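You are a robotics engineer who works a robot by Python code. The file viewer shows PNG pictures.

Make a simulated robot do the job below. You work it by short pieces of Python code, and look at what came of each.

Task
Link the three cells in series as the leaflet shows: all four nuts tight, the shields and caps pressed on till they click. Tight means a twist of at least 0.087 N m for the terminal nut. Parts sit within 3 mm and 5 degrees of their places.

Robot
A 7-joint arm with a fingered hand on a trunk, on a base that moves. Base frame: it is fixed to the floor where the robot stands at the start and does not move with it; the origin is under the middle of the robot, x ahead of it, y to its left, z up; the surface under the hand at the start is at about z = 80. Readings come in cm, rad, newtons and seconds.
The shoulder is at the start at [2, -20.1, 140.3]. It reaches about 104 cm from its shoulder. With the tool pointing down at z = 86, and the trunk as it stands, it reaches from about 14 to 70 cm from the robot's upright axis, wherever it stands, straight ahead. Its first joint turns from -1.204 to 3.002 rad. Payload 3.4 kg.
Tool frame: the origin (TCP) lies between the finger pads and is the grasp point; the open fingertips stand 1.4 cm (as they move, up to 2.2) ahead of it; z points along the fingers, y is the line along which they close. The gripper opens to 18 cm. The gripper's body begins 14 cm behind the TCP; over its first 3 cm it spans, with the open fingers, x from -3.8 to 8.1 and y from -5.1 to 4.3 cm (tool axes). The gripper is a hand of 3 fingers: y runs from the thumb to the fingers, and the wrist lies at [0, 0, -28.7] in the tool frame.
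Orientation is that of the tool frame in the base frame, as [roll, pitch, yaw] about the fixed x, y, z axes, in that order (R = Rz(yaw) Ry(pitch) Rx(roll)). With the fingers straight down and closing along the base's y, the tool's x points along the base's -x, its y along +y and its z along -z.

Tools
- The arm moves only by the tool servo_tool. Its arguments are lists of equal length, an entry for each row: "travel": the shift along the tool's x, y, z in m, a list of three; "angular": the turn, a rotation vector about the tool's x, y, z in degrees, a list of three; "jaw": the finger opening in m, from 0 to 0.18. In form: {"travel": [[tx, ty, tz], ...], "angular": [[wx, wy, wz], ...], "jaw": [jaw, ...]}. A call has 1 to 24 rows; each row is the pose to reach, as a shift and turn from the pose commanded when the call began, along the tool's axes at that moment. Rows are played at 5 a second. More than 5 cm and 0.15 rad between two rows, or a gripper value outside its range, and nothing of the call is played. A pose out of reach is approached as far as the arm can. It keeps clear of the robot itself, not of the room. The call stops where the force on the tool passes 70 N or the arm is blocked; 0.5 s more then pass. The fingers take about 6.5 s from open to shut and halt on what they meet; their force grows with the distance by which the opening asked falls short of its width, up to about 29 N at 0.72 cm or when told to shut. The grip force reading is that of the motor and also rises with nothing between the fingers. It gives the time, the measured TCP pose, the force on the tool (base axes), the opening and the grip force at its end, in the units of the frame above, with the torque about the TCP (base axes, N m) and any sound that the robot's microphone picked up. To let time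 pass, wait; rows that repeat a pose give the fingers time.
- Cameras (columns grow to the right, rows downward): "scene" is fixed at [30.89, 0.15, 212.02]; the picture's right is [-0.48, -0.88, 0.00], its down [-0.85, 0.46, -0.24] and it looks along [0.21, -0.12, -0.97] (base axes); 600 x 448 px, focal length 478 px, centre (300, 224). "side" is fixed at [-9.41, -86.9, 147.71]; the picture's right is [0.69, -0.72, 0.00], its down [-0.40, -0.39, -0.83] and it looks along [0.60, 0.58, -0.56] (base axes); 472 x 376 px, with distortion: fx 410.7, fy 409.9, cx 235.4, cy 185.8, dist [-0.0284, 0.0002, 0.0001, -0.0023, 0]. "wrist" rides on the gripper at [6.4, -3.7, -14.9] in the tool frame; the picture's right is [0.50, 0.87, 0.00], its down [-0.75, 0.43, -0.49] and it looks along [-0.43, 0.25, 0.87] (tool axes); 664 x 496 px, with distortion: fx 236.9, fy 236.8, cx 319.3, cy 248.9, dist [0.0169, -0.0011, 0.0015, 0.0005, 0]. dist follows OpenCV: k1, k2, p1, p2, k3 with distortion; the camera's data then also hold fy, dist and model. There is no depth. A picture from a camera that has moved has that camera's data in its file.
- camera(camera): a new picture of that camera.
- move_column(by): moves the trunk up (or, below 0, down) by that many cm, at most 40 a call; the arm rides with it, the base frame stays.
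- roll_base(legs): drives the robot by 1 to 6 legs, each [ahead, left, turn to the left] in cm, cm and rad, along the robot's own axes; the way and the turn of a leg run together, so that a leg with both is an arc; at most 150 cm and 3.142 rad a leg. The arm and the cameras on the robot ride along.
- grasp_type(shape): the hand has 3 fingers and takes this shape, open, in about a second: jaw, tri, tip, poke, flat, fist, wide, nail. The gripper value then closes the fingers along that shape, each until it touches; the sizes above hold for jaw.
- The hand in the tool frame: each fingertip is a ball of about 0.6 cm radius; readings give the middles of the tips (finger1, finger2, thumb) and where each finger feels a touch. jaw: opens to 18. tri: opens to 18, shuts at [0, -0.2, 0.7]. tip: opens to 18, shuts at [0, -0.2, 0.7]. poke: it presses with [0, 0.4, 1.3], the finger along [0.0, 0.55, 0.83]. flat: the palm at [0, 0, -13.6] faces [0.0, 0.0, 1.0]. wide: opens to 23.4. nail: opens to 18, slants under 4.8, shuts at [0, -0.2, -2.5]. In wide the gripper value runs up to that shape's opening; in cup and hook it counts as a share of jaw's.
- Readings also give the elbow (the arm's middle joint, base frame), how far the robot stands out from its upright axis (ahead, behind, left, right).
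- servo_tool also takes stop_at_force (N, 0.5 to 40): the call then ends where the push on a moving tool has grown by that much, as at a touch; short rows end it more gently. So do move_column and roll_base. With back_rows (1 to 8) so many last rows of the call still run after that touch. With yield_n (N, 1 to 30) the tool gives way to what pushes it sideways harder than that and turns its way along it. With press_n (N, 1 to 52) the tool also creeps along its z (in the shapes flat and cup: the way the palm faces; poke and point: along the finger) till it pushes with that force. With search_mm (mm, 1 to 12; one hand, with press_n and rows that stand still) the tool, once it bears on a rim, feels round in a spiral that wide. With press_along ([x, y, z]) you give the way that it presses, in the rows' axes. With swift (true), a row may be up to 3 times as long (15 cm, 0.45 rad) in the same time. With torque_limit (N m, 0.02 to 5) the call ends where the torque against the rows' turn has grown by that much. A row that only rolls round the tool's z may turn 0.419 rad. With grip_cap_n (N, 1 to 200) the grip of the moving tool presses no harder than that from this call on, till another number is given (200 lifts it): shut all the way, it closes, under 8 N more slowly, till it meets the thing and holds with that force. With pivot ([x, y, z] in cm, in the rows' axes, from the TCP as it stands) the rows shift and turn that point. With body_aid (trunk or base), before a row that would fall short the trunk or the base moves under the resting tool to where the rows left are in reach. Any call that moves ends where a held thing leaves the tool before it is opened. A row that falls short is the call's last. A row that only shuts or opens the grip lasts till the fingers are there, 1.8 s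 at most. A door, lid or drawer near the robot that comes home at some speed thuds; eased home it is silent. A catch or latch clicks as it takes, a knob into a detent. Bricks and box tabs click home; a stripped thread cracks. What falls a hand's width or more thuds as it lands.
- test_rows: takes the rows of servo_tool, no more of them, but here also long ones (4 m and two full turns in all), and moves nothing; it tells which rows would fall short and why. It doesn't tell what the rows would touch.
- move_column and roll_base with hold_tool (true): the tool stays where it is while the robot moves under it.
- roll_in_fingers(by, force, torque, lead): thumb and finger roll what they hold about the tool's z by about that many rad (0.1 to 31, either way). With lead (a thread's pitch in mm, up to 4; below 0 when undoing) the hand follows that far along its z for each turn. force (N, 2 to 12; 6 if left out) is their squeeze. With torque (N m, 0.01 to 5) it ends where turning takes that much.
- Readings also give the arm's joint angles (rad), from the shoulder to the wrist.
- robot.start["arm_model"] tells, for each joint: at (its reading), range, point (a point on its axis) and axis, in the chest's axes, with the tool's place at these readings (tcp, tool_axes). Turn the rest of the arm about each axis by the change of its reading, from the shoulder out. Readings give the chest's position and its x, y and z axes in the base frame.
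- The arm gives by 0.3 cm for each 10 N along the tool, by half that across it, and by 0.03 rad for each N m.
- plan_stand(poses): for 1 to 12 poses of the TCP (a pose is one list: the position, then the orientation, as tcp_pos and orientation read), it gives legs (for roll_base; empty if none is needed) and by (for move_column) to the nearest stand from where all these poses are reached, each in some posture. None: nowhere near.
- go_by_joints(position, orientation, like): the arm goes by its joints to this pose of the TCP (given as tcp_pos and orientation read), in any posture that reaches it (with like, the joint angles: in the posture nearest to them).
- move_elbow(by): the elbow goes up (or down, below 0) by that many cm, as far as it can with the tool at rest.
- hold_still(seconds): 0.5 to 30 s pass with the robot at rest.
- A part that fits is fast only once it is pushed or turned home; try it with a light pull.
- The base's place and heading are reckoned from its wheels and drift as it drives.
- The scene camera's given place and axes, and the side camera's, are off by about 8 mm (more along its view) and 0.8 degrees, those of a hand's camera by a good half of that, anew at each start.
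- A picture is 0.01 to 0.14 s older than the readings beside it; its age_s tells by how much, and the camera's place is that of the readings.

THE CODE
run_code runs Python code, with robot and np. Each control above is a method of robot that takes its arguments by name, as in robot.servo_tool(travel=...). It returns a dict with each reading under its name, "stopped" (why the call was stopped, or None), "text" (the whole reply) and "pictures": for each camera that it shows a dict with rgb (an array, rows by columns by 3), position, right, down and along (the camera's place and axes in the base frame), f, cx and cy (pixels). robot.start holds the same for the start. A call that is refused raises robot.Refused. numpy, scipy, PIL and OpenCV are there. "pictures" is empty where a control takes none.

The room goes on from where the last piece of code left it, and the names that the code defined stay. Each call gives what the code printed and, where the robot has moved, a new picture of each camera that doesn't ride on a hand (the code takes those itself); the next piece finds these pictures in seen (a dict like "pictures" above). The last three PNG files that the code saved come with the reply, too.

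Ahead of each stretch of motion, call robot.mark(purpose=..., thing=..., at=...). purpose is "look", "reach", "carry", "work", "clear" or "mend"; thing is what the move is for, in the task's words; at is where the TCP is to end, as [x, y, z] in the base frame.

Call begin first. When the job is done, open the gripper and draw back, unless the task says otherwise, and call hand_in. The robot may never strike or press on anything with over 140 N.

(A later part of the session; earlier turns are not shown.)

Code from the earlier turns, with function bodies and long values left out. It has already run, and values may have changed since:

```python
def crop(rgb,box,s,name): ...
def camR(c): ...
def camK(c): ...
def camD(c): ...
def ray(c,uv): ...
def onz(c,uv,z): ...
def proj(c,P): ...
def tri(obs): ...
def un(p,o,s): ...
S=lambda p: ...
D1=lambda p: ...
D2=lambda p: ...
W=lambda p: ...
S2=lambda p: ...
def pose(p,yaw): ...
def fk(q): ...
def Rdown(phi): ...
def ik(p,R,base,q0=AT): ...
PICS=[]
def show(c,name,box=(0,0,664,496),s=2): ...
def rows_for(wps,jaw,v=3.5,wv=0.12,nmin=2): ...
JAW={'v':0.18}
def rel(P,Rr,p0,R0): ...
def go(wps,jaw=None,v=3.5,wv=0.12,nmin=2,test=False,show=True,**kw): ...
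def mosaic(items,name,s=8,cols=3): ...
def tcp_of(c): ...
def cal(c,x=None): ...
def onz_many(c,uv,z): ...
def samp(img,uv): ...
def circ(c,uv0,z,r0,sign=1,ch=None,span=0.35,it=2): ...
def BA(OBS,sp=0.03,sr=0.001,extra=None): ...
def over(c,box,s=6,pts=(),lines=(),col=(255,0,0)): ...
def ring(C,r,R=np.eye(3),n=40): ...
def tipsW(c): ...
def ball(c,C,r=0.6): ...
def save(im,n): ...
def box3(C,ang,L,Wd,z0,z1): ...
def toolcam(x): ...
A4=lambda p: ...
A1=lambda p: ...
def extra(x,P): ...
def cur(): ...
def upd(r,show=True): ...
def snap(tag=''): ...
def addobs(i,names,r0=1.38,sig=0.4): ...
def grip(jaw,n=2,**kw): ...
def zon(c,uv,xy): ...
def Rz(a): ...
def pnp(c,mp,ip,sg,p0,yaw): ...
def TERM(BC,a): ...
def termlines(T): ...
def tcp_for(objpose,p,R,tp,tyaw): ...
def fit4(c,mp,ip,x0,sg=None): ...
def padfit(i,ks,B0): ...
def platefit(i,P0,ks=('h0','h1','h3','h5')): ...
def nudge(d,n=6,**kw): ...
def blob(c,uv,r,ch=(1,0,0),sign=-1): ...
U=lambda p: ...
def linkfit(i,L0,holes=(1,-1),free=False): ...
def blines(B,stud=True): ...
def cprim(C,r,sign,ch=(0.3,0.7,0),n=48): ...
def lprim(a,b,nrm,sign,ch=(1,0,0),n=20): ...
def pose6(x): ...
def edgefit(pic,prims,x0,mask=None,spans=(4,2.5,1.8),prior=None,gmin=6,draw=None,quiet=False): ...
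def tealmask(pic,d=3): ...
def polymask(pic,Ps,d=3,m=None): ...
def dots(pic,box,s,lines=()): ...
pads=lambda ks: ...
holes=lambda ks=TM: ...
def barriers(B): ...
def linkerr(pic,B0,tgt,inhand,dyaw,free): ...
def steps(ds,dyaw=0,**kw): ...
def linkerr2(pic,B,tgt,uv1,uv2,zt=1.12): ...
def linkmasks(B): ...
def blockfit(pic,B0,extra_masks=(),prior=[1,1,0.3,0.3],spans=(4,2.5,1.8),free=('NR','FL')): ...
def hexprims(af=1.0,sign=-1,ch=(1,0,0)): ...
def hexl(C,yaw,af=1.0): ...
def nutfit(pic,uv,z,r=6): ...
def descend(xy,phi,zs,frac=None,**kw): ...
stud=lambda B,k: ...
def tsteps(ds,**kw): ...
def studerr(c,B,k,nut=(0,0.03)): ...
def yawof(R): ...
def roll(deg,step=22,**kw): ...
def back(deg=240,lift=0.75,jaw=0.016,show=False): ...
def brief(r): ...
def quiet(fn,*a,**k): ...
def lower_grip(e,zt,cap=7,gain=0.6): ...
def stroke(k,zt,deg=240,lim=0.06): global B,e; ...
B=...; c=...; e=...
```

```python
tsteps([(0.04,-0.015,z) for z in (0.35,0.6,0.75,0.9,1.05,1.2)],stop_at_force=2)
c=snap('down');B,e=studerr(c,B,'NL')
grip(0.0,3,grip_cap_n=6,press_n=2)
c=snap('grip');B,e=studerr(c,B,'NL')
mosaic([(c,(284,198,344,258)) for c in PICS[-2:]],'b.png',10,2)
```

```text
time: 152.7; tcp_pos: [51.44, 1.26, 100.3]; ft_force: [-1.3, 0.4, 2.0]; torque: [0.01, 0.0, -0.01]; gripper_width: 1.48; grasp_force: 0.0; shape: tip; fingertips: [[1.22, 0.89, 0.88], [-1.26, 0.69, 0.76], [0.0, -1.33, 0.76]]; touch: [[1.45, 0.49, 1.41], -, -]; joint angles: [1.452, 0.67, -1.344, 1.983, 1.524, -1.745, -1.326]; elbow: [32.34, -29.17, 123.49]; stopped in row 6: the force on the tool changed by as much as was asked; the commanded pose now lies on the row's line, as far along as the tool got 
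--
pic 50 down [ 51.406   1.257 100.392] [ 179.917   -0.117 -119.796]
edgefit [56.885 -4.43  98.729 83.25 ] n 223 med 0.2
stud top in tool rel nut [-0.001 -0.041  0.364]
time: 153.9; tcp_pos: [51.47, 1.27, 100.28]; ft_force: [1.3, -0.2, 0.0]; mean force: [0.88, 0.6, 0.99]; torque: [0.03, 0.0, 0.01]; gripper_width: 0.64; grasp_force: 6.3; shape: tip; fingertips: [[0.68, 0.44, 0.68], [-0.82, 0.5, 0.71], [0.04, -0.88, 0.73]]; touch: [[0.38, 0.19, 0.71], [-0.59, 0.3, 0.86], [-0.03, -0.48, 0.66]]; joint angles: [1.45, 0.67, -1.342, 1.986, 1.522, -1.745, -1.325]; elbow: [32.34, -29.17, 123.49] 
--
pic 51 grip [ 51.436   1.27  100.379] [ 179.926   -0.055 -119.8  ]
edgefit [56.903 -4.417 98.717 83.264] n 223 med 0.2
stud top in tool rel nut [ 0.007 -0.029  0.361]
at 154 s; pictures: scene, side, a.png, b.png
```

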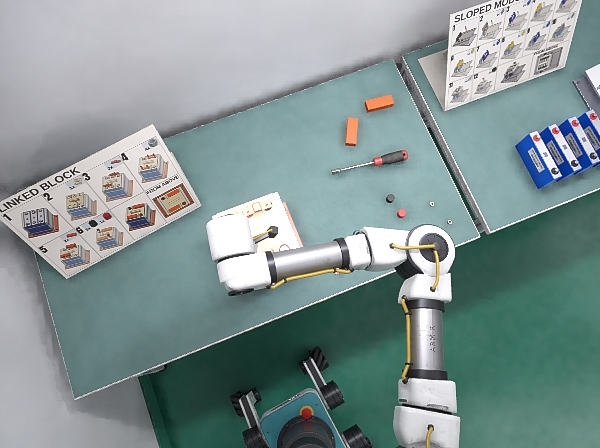

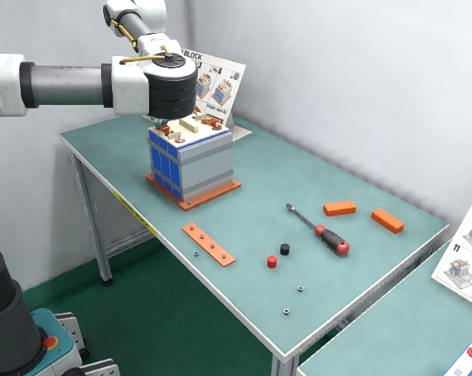

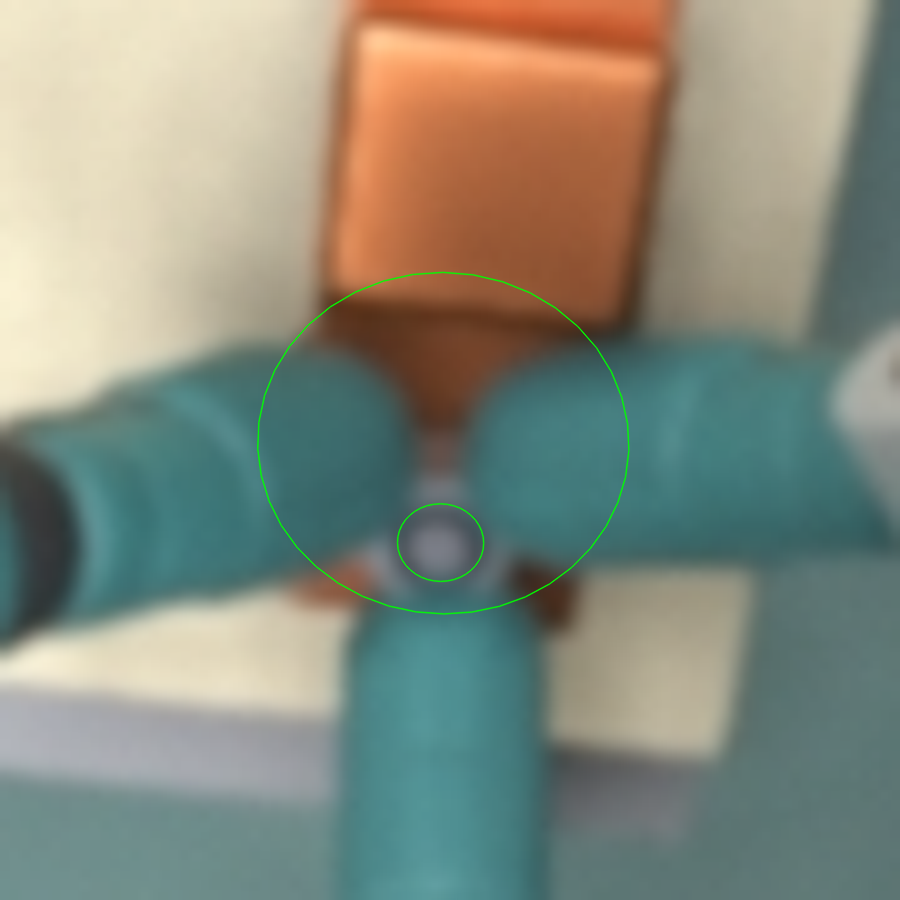

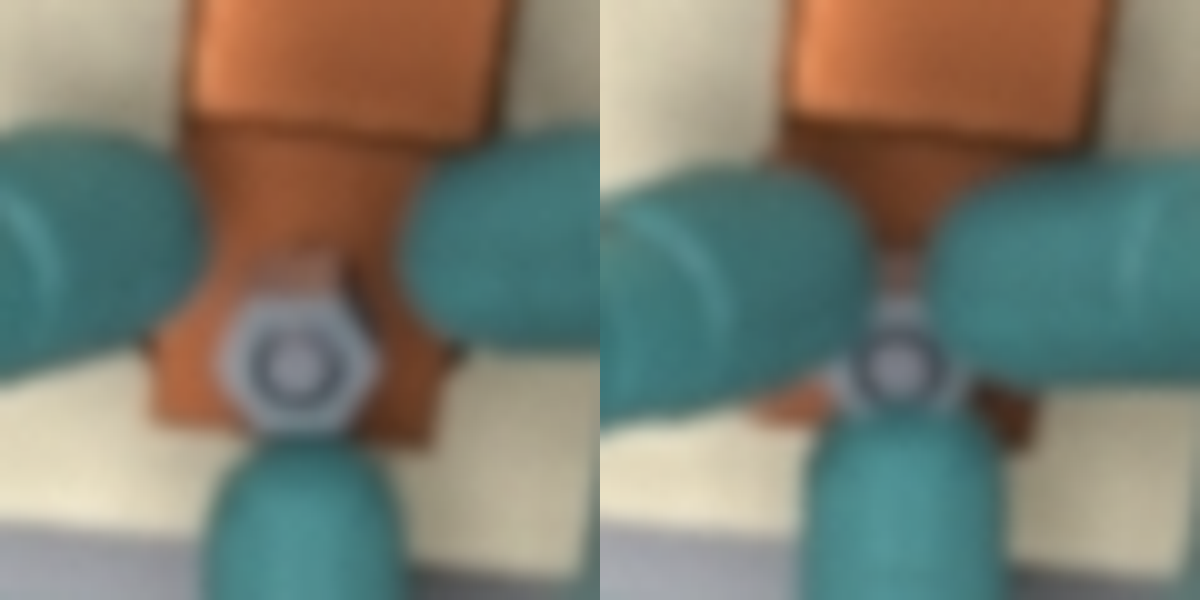

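```python
r=quiet(roll,240,16,torque_limit=0.08);brief(r);print(r['fingertips'],r.get('touch'))
c=snap('stroke');B,e=studerr(c,B,'NL');show(c,'a.png',(270,180,360,270),10)
```

```text
t 155.1 F [1.7, 0.0, 2.4] T [-0.01, -0.03, 0.03] w 0.64 g 6.0 q7 -0.801 elb 122.76 stop stopped in row 4: the torque grew by the amount asked; the commanded pose is now the measured one []
[[0.87, 0.64, 0.76], [-0.79, 0.31, 0.65], [0.02, -0.71, 0.69]] [[0.56, 0.39, 0.76], [-0.37, 0.09, 0.67], [0.07, -0.79, 0.72]]
pic 52 stroke [ 51.85    1.342 100.42 ] [-179.83     0.452 -149.591]
edgefit [57.116 -4.404 98.682 83.423] n 148 med 0.2
stud top in tool rel nut [0.235 0.015 0.436]
at 155 s; pictures: scene, side, a.png
```

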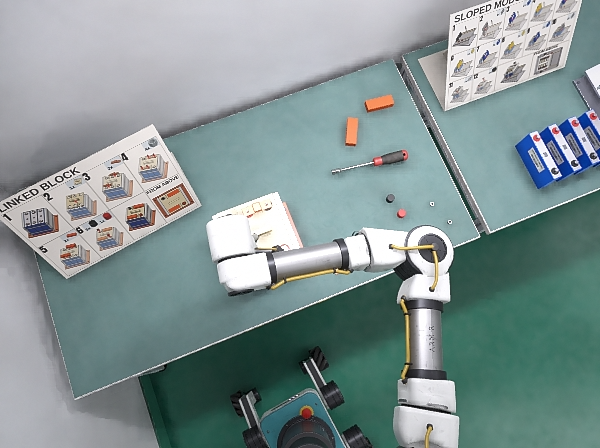

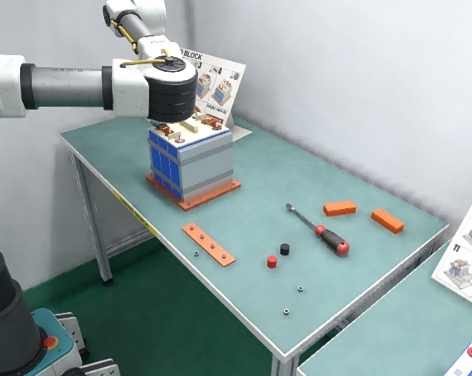

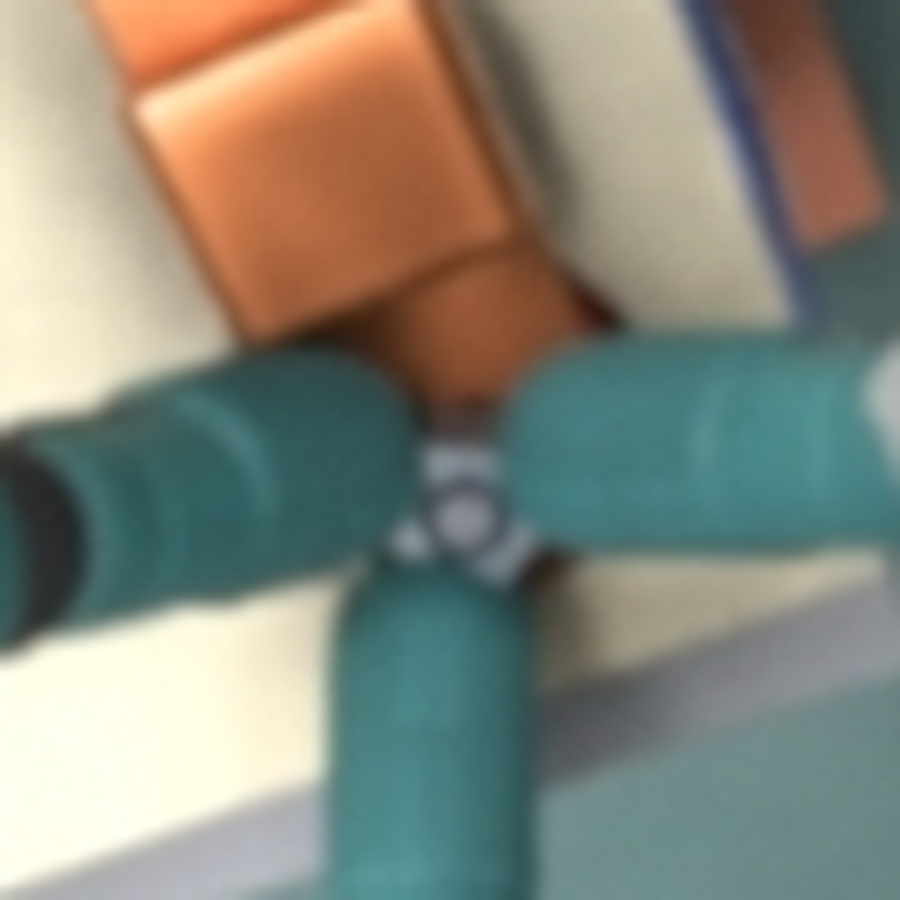

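```python
back(119,1.0,0.014)
c=snap('top');B,e=studerr(c,B,'NL')
def lower_w(e,zt,w=0.005,cap=7,gain=0.7,dz=None):
    d=np.array([gain*e[0],gain*e[1],e[2]-zt if dz is None else dz])/100;j=JAW['v'];JAW['v']=w
    r=upd(robot.servo_tool(travel=[(d*[1,1,0.5]).tolist()]+[d.tolist()]*3,angular=[[0,0,0]]*4,jaw=[j,j,j,w],grip_cap_n=cap),False);brief(r);print(r['fingertips'],r.get('touch'));return r
lower_w(e,0.68)
c=snap('grip');B,e=studerr(c,B,'NL')
mosaic([(c,(284,198,344,258)) for c in PICS[-2:]],'b.png',10,2)
```

```text
t 158.2 F [-0.5, 0.2, 0.0] T [0.04, -0.01, -0.01] w 1.39 g 0.1 q7 -2.88 elb 123.9 stop None []
pic 53 top [ 51.766   1.22  101.252] [-179.669   -0.152  -30.623]
edgefit [57.22  -4.478 98.578 83.31 ] n 118 med 0.21
stud top in tool rel nut [-0.011  0.007  1.373]
t 159.9 F [-1.5, 0.6, 3.8] T [0.01, 0.03, -0.02] w 0.77 g 7.3 q7 -2.88 elb 123.51 stop None []
[[0.48, 0.29, 0.53], [-0.58, 0.3, 0.54], [0.02, -0.48, 0.42]] [None, [-0.42, 0.44, 1.08], None]
pic 54 grip [ 51.605   1.225 100.902] [-179.677   -0.063  -30.737]
edgefit [57.135 -4.435 98.714 83.191] n 139 med 0.21
stud top in tool rel nut [ 0.041 -0.083  0.889]
at 160 s; pictures: scene, side, a.png, b.png
```

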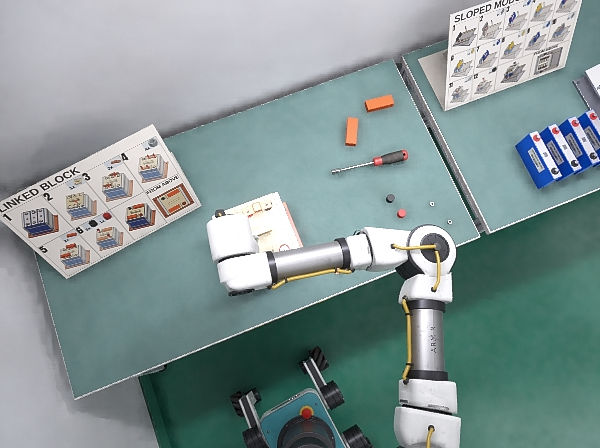

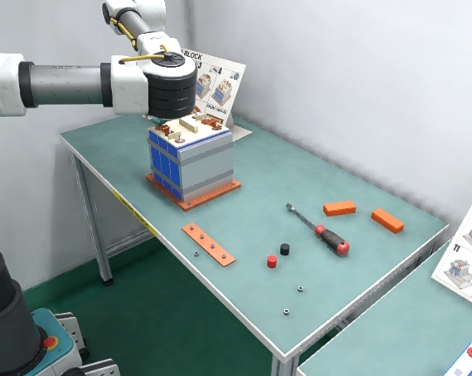

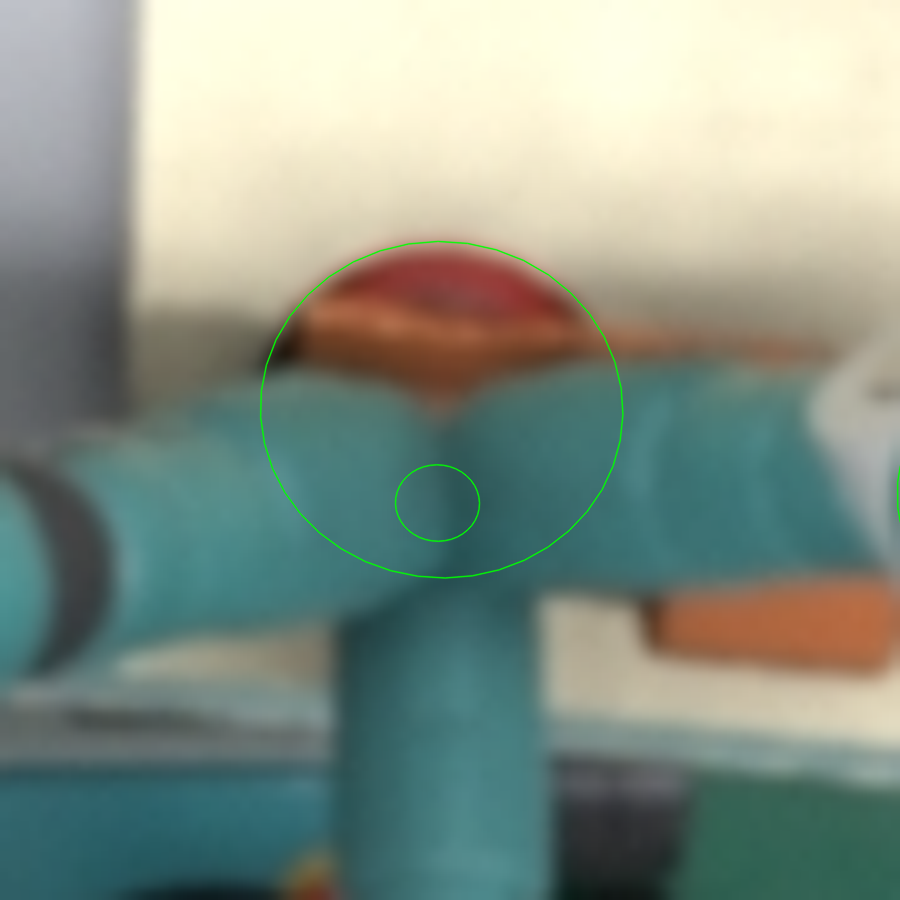

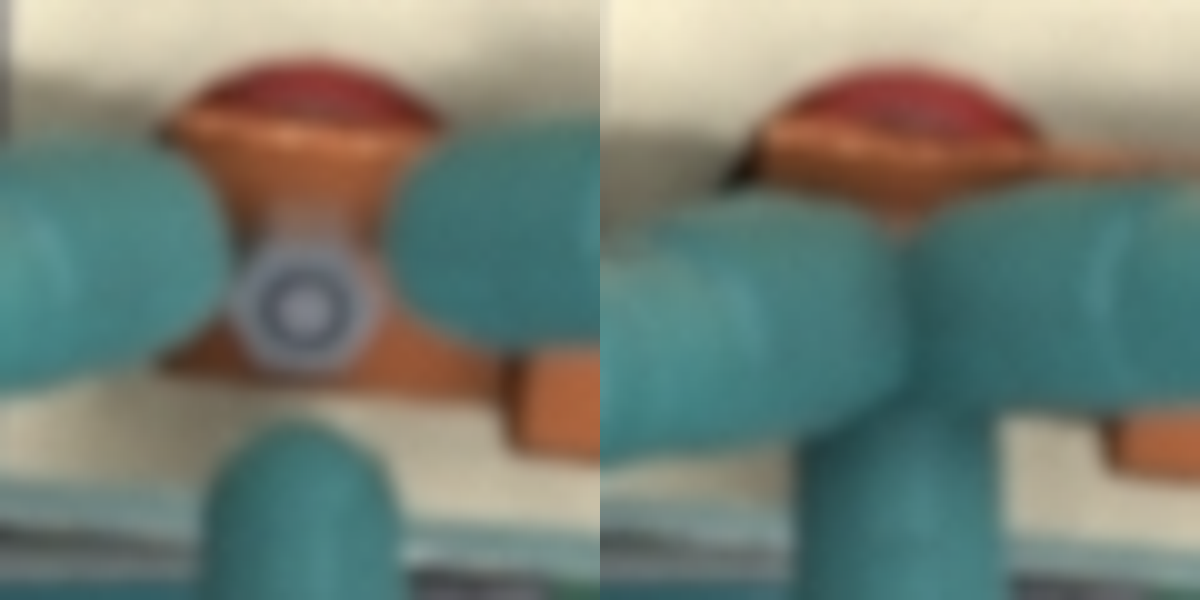

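```python
r=quiet(roll,320,16,torque_limit=0.07,press_n=4);brief(r);print(r['fingertips'],r.get('touch'))
c=snap('stroke');B,e=studerr(c,B,'NL')
back(230,0.6,0.014)
c=snap('top');B,e=studerr(c,B,'NL')
mosaic([(PICS[49],(294,208,334,248)),(c,(294,208,334,248))],'b.png',18,2)
```

```text
t 164.5 F [-1.4, -0.6, 2.6] T [0.0, 0.05, -0.01] w 0.72 g 7.0 q7 2.683 elb 117.84 stop None []
[[0.48, 0.28, 0.6], [-0.51, 0.2, 0.65], [0.01, -0.6, 0.44]] [None, [-0.36, 0.01, 1.05], None]
pic 55 stroke [ 51.59    1.185 100.82 ] [179.875  -0.436   9.669]
edgefit [57.094 -4.377 98.61  82.937] n 194 med 0.19
stud top in tool rel nut [ 0.083 -0.17   0.91 ]
t 168.3 F [0.1, 0.6, -0.6] T [0.02, 0.02, 0.02] w 1.47 g 0.1 q7 -1.307 elb 123.67 stop None []
pic 56 top [ 51.489   1.323 101.307] [-179.589    0.468 -120.462]
edgefit [56.904 -4.427 98.64  83.494] n 222 med 0.2
stud top in tool rel nut [0.13  0.002 1.366]
at 168 s; pictures: scene, side, a.png, b.png
```

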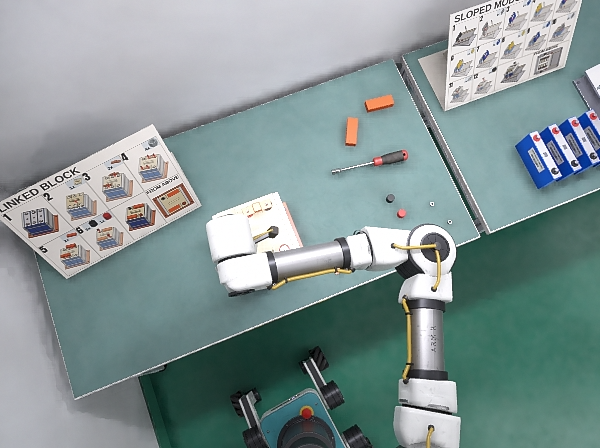

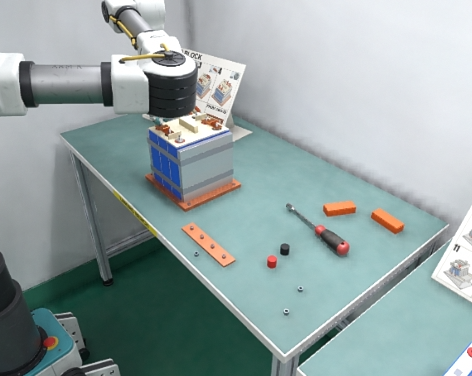

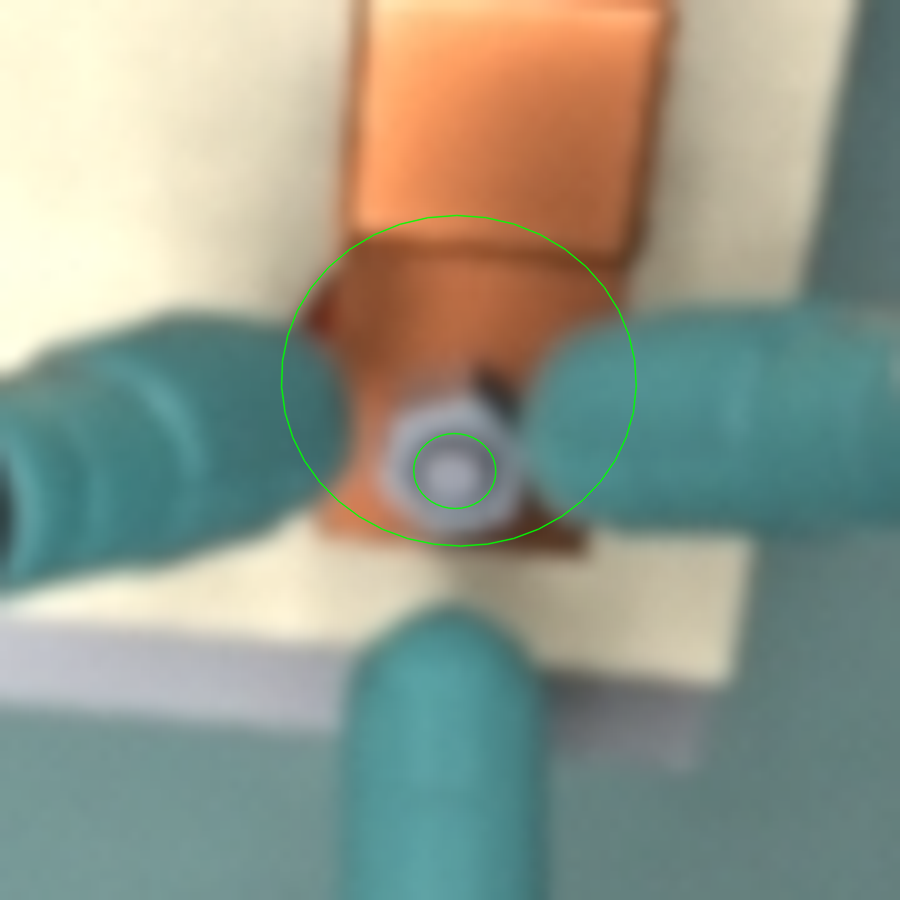

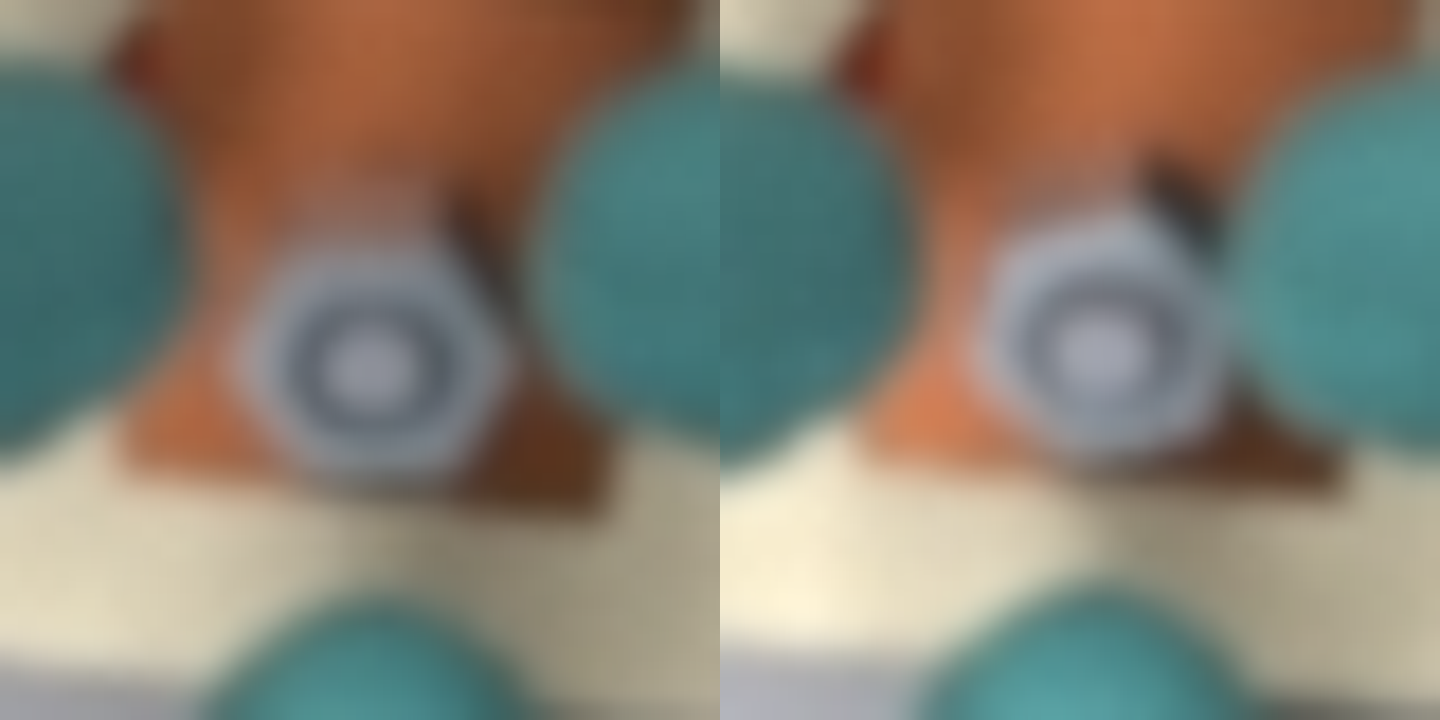

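```python
JAW['v']=0.007
r=quiet(roll,-77,20,grip_cap_n=3);brief(r);print(r['fingertips'],r.get('touch'))
c=snap('top');B,e=studerr(c,B,'NL')
tsteps([(0.7*e[0],0.7*e[1],z) for z in (0.1,0.25,0.35,0.35,0.35,0.35,0.35)],press_n=3.5)
c=snap('socket');B,e=studerr(c,B,'NL')
mosaic([(c,(284,198,344,258)) for c in PICS[-2:]],'b.png',10,2)
```

```text
t 169.8 F [-0.3, 0.1, 0.5] T [0.02, 0.01, -0.03] w 0.71 g 0.1 q7 -2.653 elb 124.37 stop None []
[[0.83, 0.55, 0.63], [-0.84, 0.49, 0.7], [-0.01, -1.04, 0.66]] None
pic 57 top [ 51.693   1.355 101.455] [-179.621   -0.101  -43.343]
edgefit [57.118 -4.363 98.791 83.273] n 179 med 0.19
stud top in tool rel nut [-0.011  0.039  1.363]
time: 171.3; tcp_pos: [51.64, 1.32, 100.68]; ft_force: [-0.6, 0.6, 4.4]; mean force: [-0.43, 0.34, 3.88]; torque: [0.0, 0.01, 0.02]; gripper_width: 0.71; grasp_force: 0.0; shape: tip; fingertips: [[0.83, 0.4, 0.72], [-0.95, 0.45, 0.79], [-0.01, -1.04, 0.66]]; touch: [[0.93, 0.89, 0.84], [-0.55, 0.31, 0.99], -]; joint angles: [1.47, 0.675, -1.358, 1.988, 1.529, -1.731, -2.655]; elbow: [32.12, -29.27, 123.96] 
--
pic 58 socket [ 51.736   1.331 100.635] [-179.61    -0.177  -43.563]
edgefit [57.217 -4.373 98.615 83.185] n 166 med 0.19
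stud top in tool rel nut [ 0.021 -0.025  0.72 ]
at 171 s; pictures: scene, side, a.png, b.png
```

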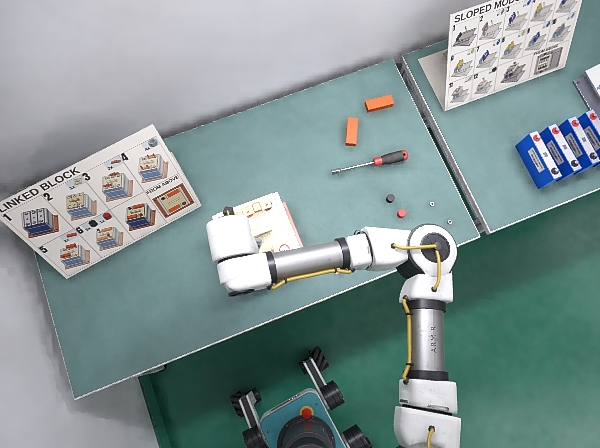

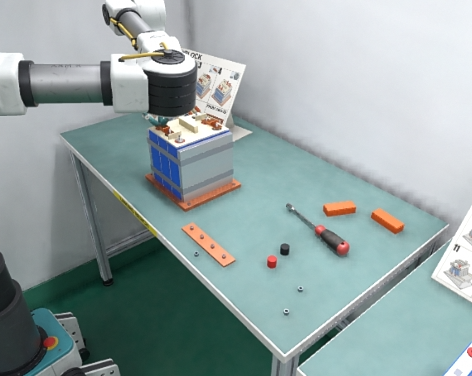

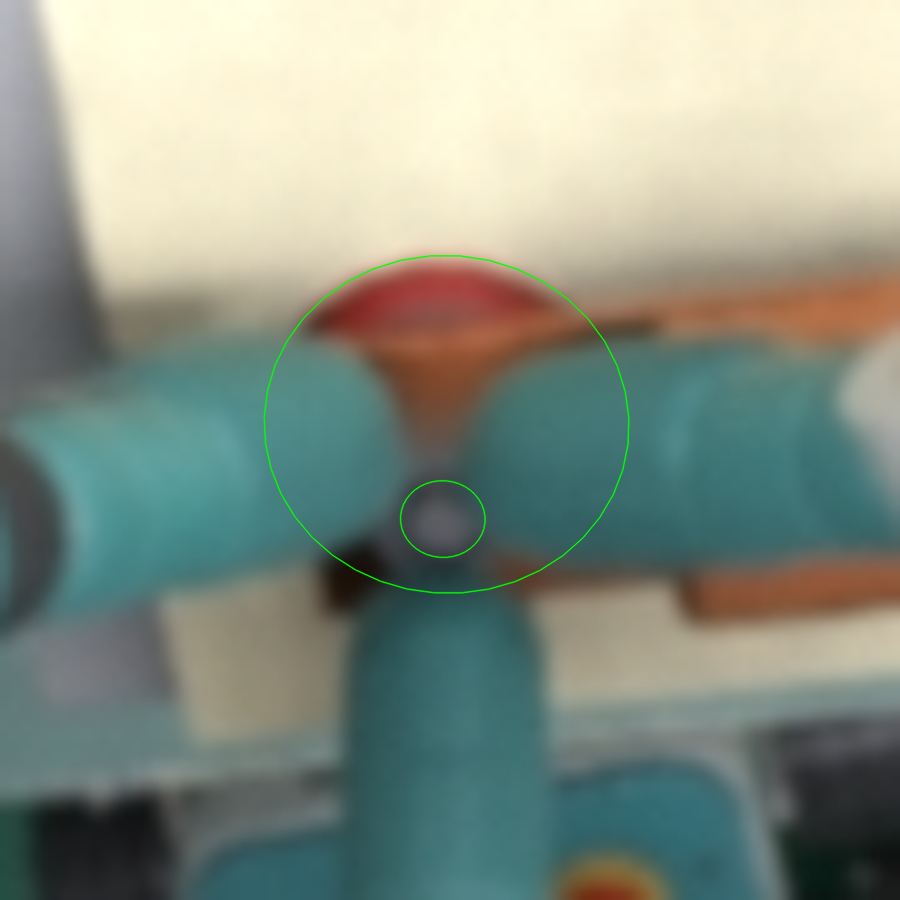

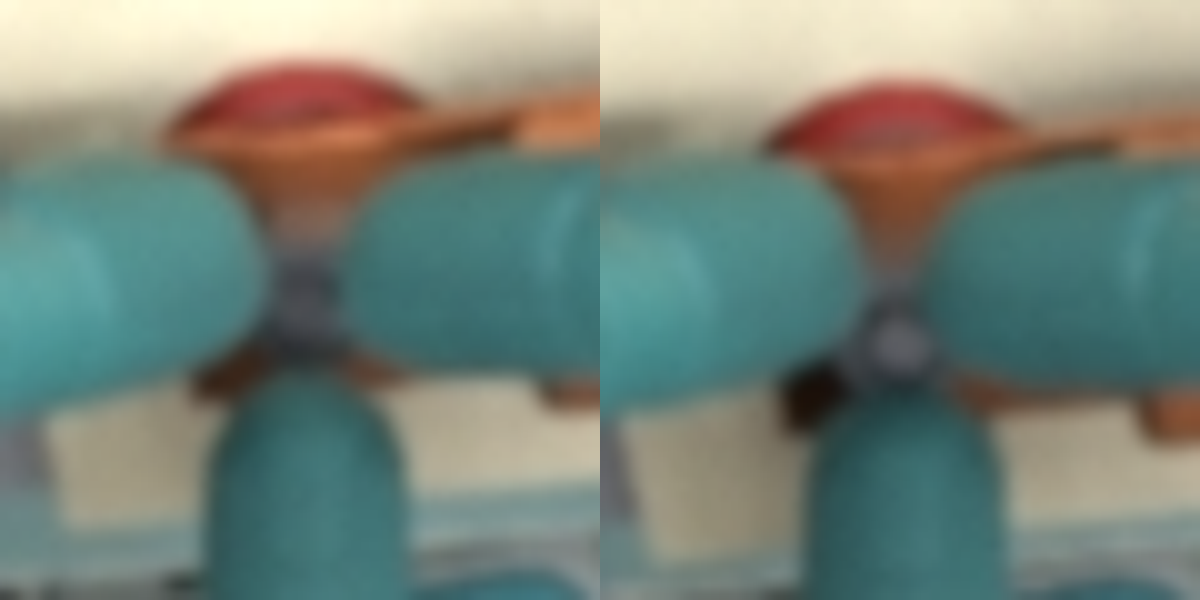

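```python
grip(0.003,1,grip_cap_n=2.5)
r=quiet(roll,310,16,torque_limit=0.07);brief(r);print(r['fingertips'],r.get('touch'))
c=snap('stroke');B,e=studerr(c,B,'NL')
mosaic([(c,(284,198,344,258)) for c in PICS[-2:]],'b.png',10,2)
```

```text
time: 172.1; tcp_pos: [51.64, 1.33, 100.69]; ft_force: [-0.8, 0.6, 4.1]; mean force: [-0.09, 0.88, 4.09]; torque: [-0.03, 0.0, -0.01]; gripper_width: 0.57; grasp_force: 2.7; shape: tip; fingertips: [[0.63, 0.46, 0.57], [-0.81, 0.46, 0.73], [0.03, -0.82, 0.65]]; touch: [[0.45, 0.27, 0.96], [-0.51, 0.29, 1.03], [-0.07, -0.49, 0.95]]; joint angles: [1.47, 0.675, -1.358, 1.99, 1.529, -1.731, -2.655]; elbow: [32.19, -29.45, 123.91] 
--
t 176.7 F [0.3, -0.4, 6.7] T [0.0, -0.04, 0.01] w 0.45 g 2.6 q7 2.756 elb 123.45 stop None []
[[0.55, 0.07, 0.6], [-0.44, 0.39, 0.62], [0.01, -0.66, 0.63]] [[0.36, 0.16, 1.16], [-0.54, 0.17, 1.11], [-0.04, -0.35, 1.02]]
pic 59 stroke [ 51.586   1.384 100.89 ] [-179.87    -0.56     6.558]
edgefit [57.046 -4.241 98.683 82.91 ] n 201 med 0.2
stud top in tool rel nut [ 0.025 -0.114  0.907]
at 177 s; pictures: scene, side, a.png, b.png
```

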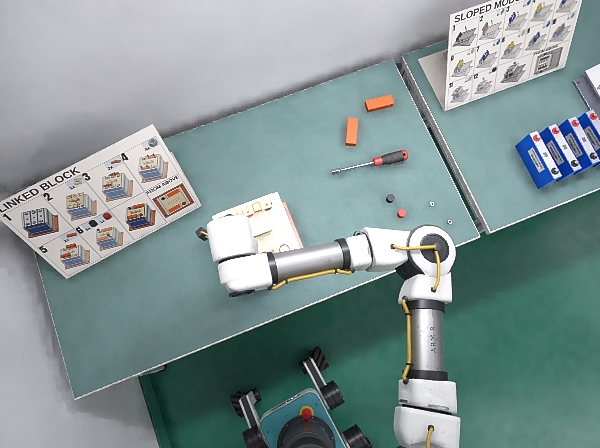

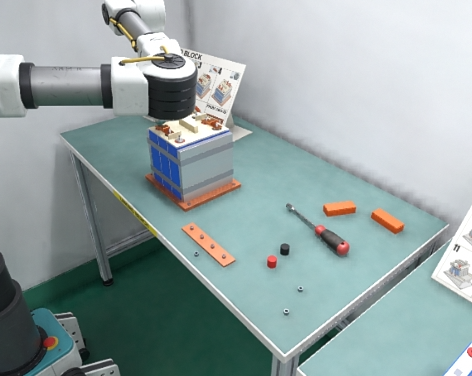

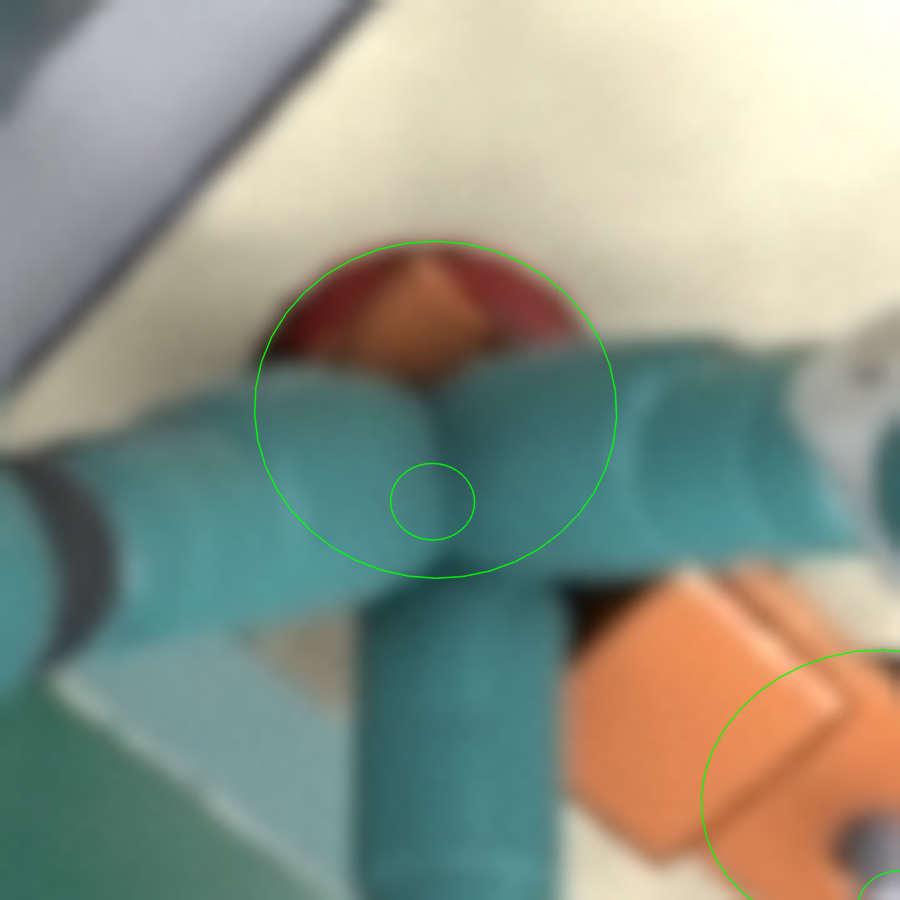

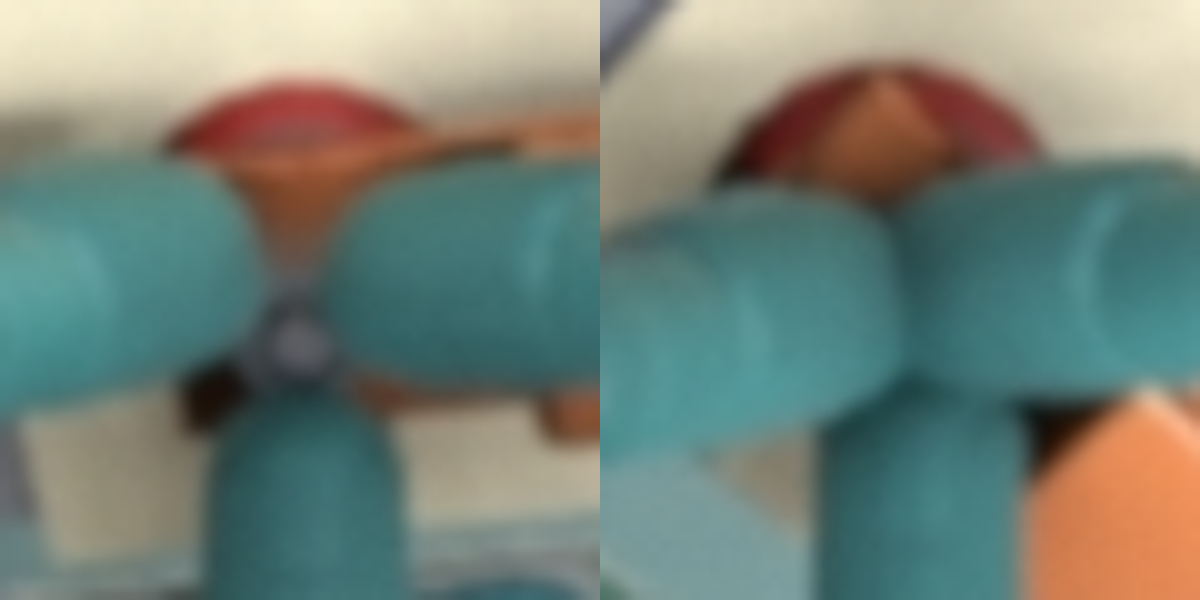

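```python
back(120,0.7,0.015)
c=snap('top');B,e=studerr(c,B,'NL')
mosaic([(PICS[56],(294,208,334,248)),(c,(294,208,334,248))],'b.png',18,2)
```

```text
t 180.3 F [0.4, -0.7, -0.9] T [-0.03, -0.01, -0.03] w 1.43 g 0.1 q7 0.663 elb 124.19 stop None []
pic 60 top [ 51.687   1.31  101.269] [179.568  -0.082 126.666]
edgefit [57.113 -4.348 98.599 83.435] n 117 med 0.23
stud top in tool rel nut [ 0.04  -0.087  1.37 ]
at 180 s; pictures: scene, side, a.png, b.png
```

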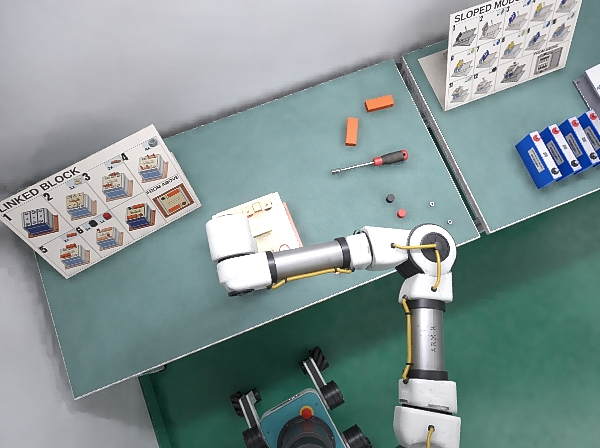

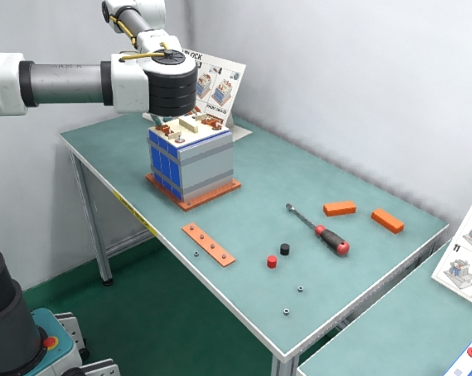

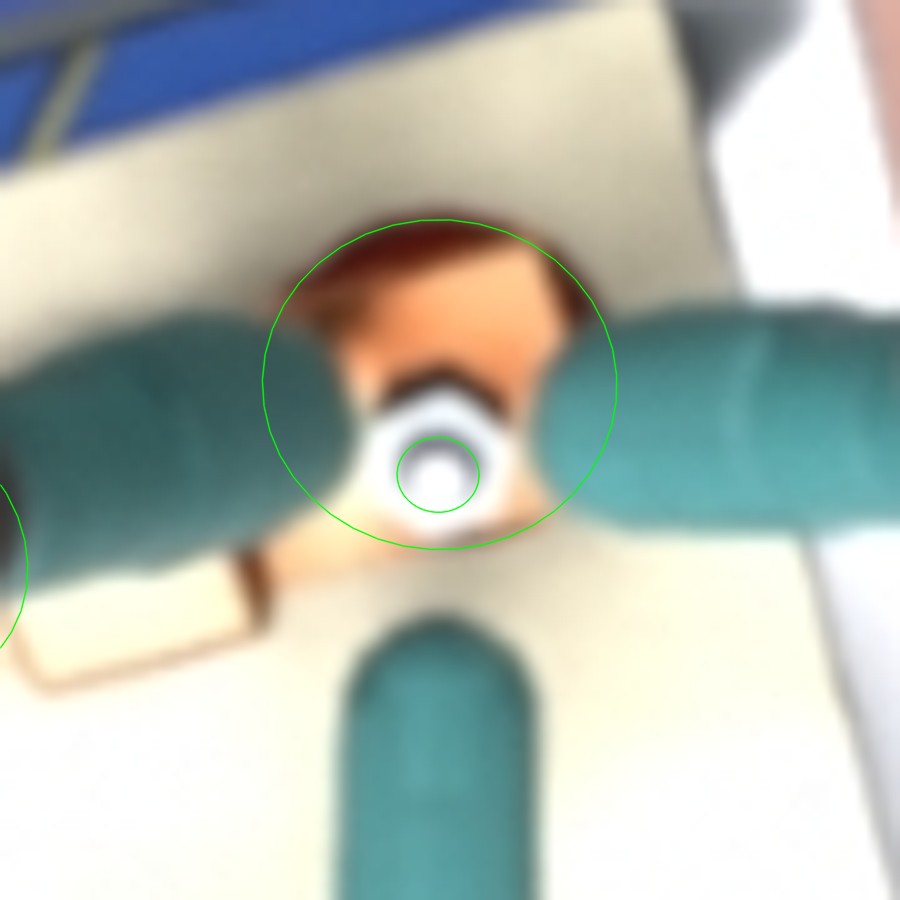

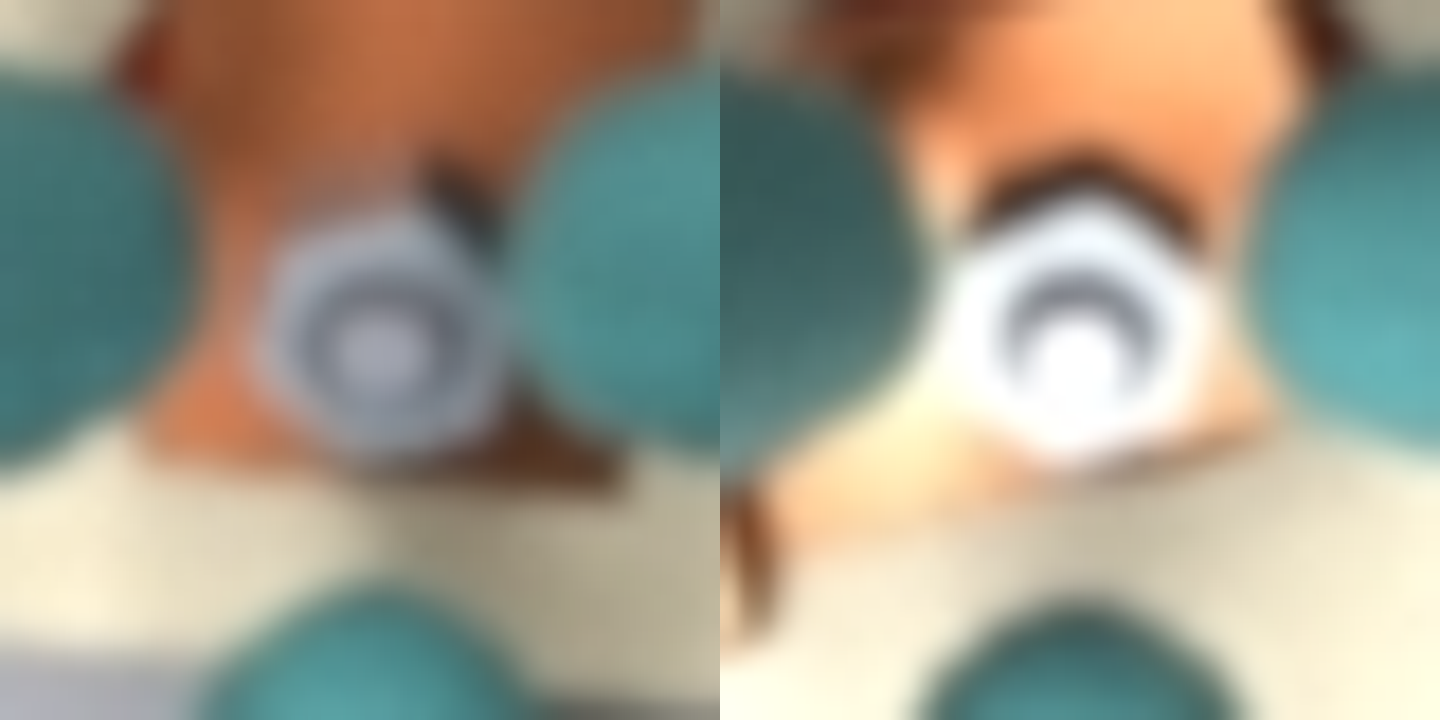

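```python
def deep(e,dyaw=0,gain=0.7):
    R_=Rz(dyaw)
    zs=[0.3,0.55]+list(np.arange(0.7,e[2]-0.1,0.15));n=len(zs)
    r=upd(robot.servo_tool(travel=[[gain*e[0]/100,gain*e[1]/100,z/100] for z in zs],angular=[[0,0,-dyaw*min(1,(i+1)/2)] for i in range(n)],jaw=[JAW['v']]*n,stop_at_force=2),False);brief(r);print(r['fingertips'],r.get('touch'));return r
deep(e,7)
c=snap('down');B,e=studerr(c,B,'NL')
r=grip(0.0,4,grip_cap_n=14,press_n=3)
c=snap('grip');B,e=studerr(c,B,'NL')
mosaic([(c,(284,198,344,258)) for c in PICS[-2:]],'b.png',10,2)
```

```text
t 181.7 F [0.6, 2.2, -0.1] T [-0.01, 0.02, -0.04] w 1.48 g 0.0 q7 0.545 elb 123.8 stop stopped in row 5: the force on the tool changed by as much as was asked; the commanded pose now lies on the row's line, as far along as the tool got []
[[1.2, 0.69, 0.7], [-1.2, 0.73, 0.68], [0.03, -1.32, 0.69]] [None, None, [-0.34, -1.88, 0.92]]
pic 61 down [ 51.534   1.541 100.712] [179.636  -0.104 133.357]
edgefit [57.032 -4.216 98.682 83.362] n 101 med 0.22
stud top in tool rel nut [-0.075 -0.082  0.73 ]
time: 183.8; tcp_pos: [51.61, 1.44, 100.9]; ft_force: [-1.0, 0.2, 3.2]; mean force: [-0.51, 0.39, 4.16]; torque: [0.03, -0.02, 0.01]; gripper_width: 0.19; grasp_force: 13.4; shape: tip; fingertips: [[0.49, 0.27, 0.72], [-0.59, 0.41, 0.63], [0.06, -0.39, 0.58]]; touch: [[0.41, 0.23, 1.17], [-0.54, 0.24, 1.29], [0.26, -0.42, 1.15]]; joint angles: [1.461, 0.675, -1.34, 1.991, 1.529, -1.742, 0.541]; elbow: [32.13, -29.54, 123.76] 
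--
pic 62 grip [ 51.516   1.294 100.867] [179.535  -0.124 133.526]
edgefit [57.006 -4.351 98.615 83.306] n 126 med 0.2
stud top in tool rel nut [ 0.01  -0.005  0.952]
at 184 s; pictures: scene, side, a.png, b.png
```

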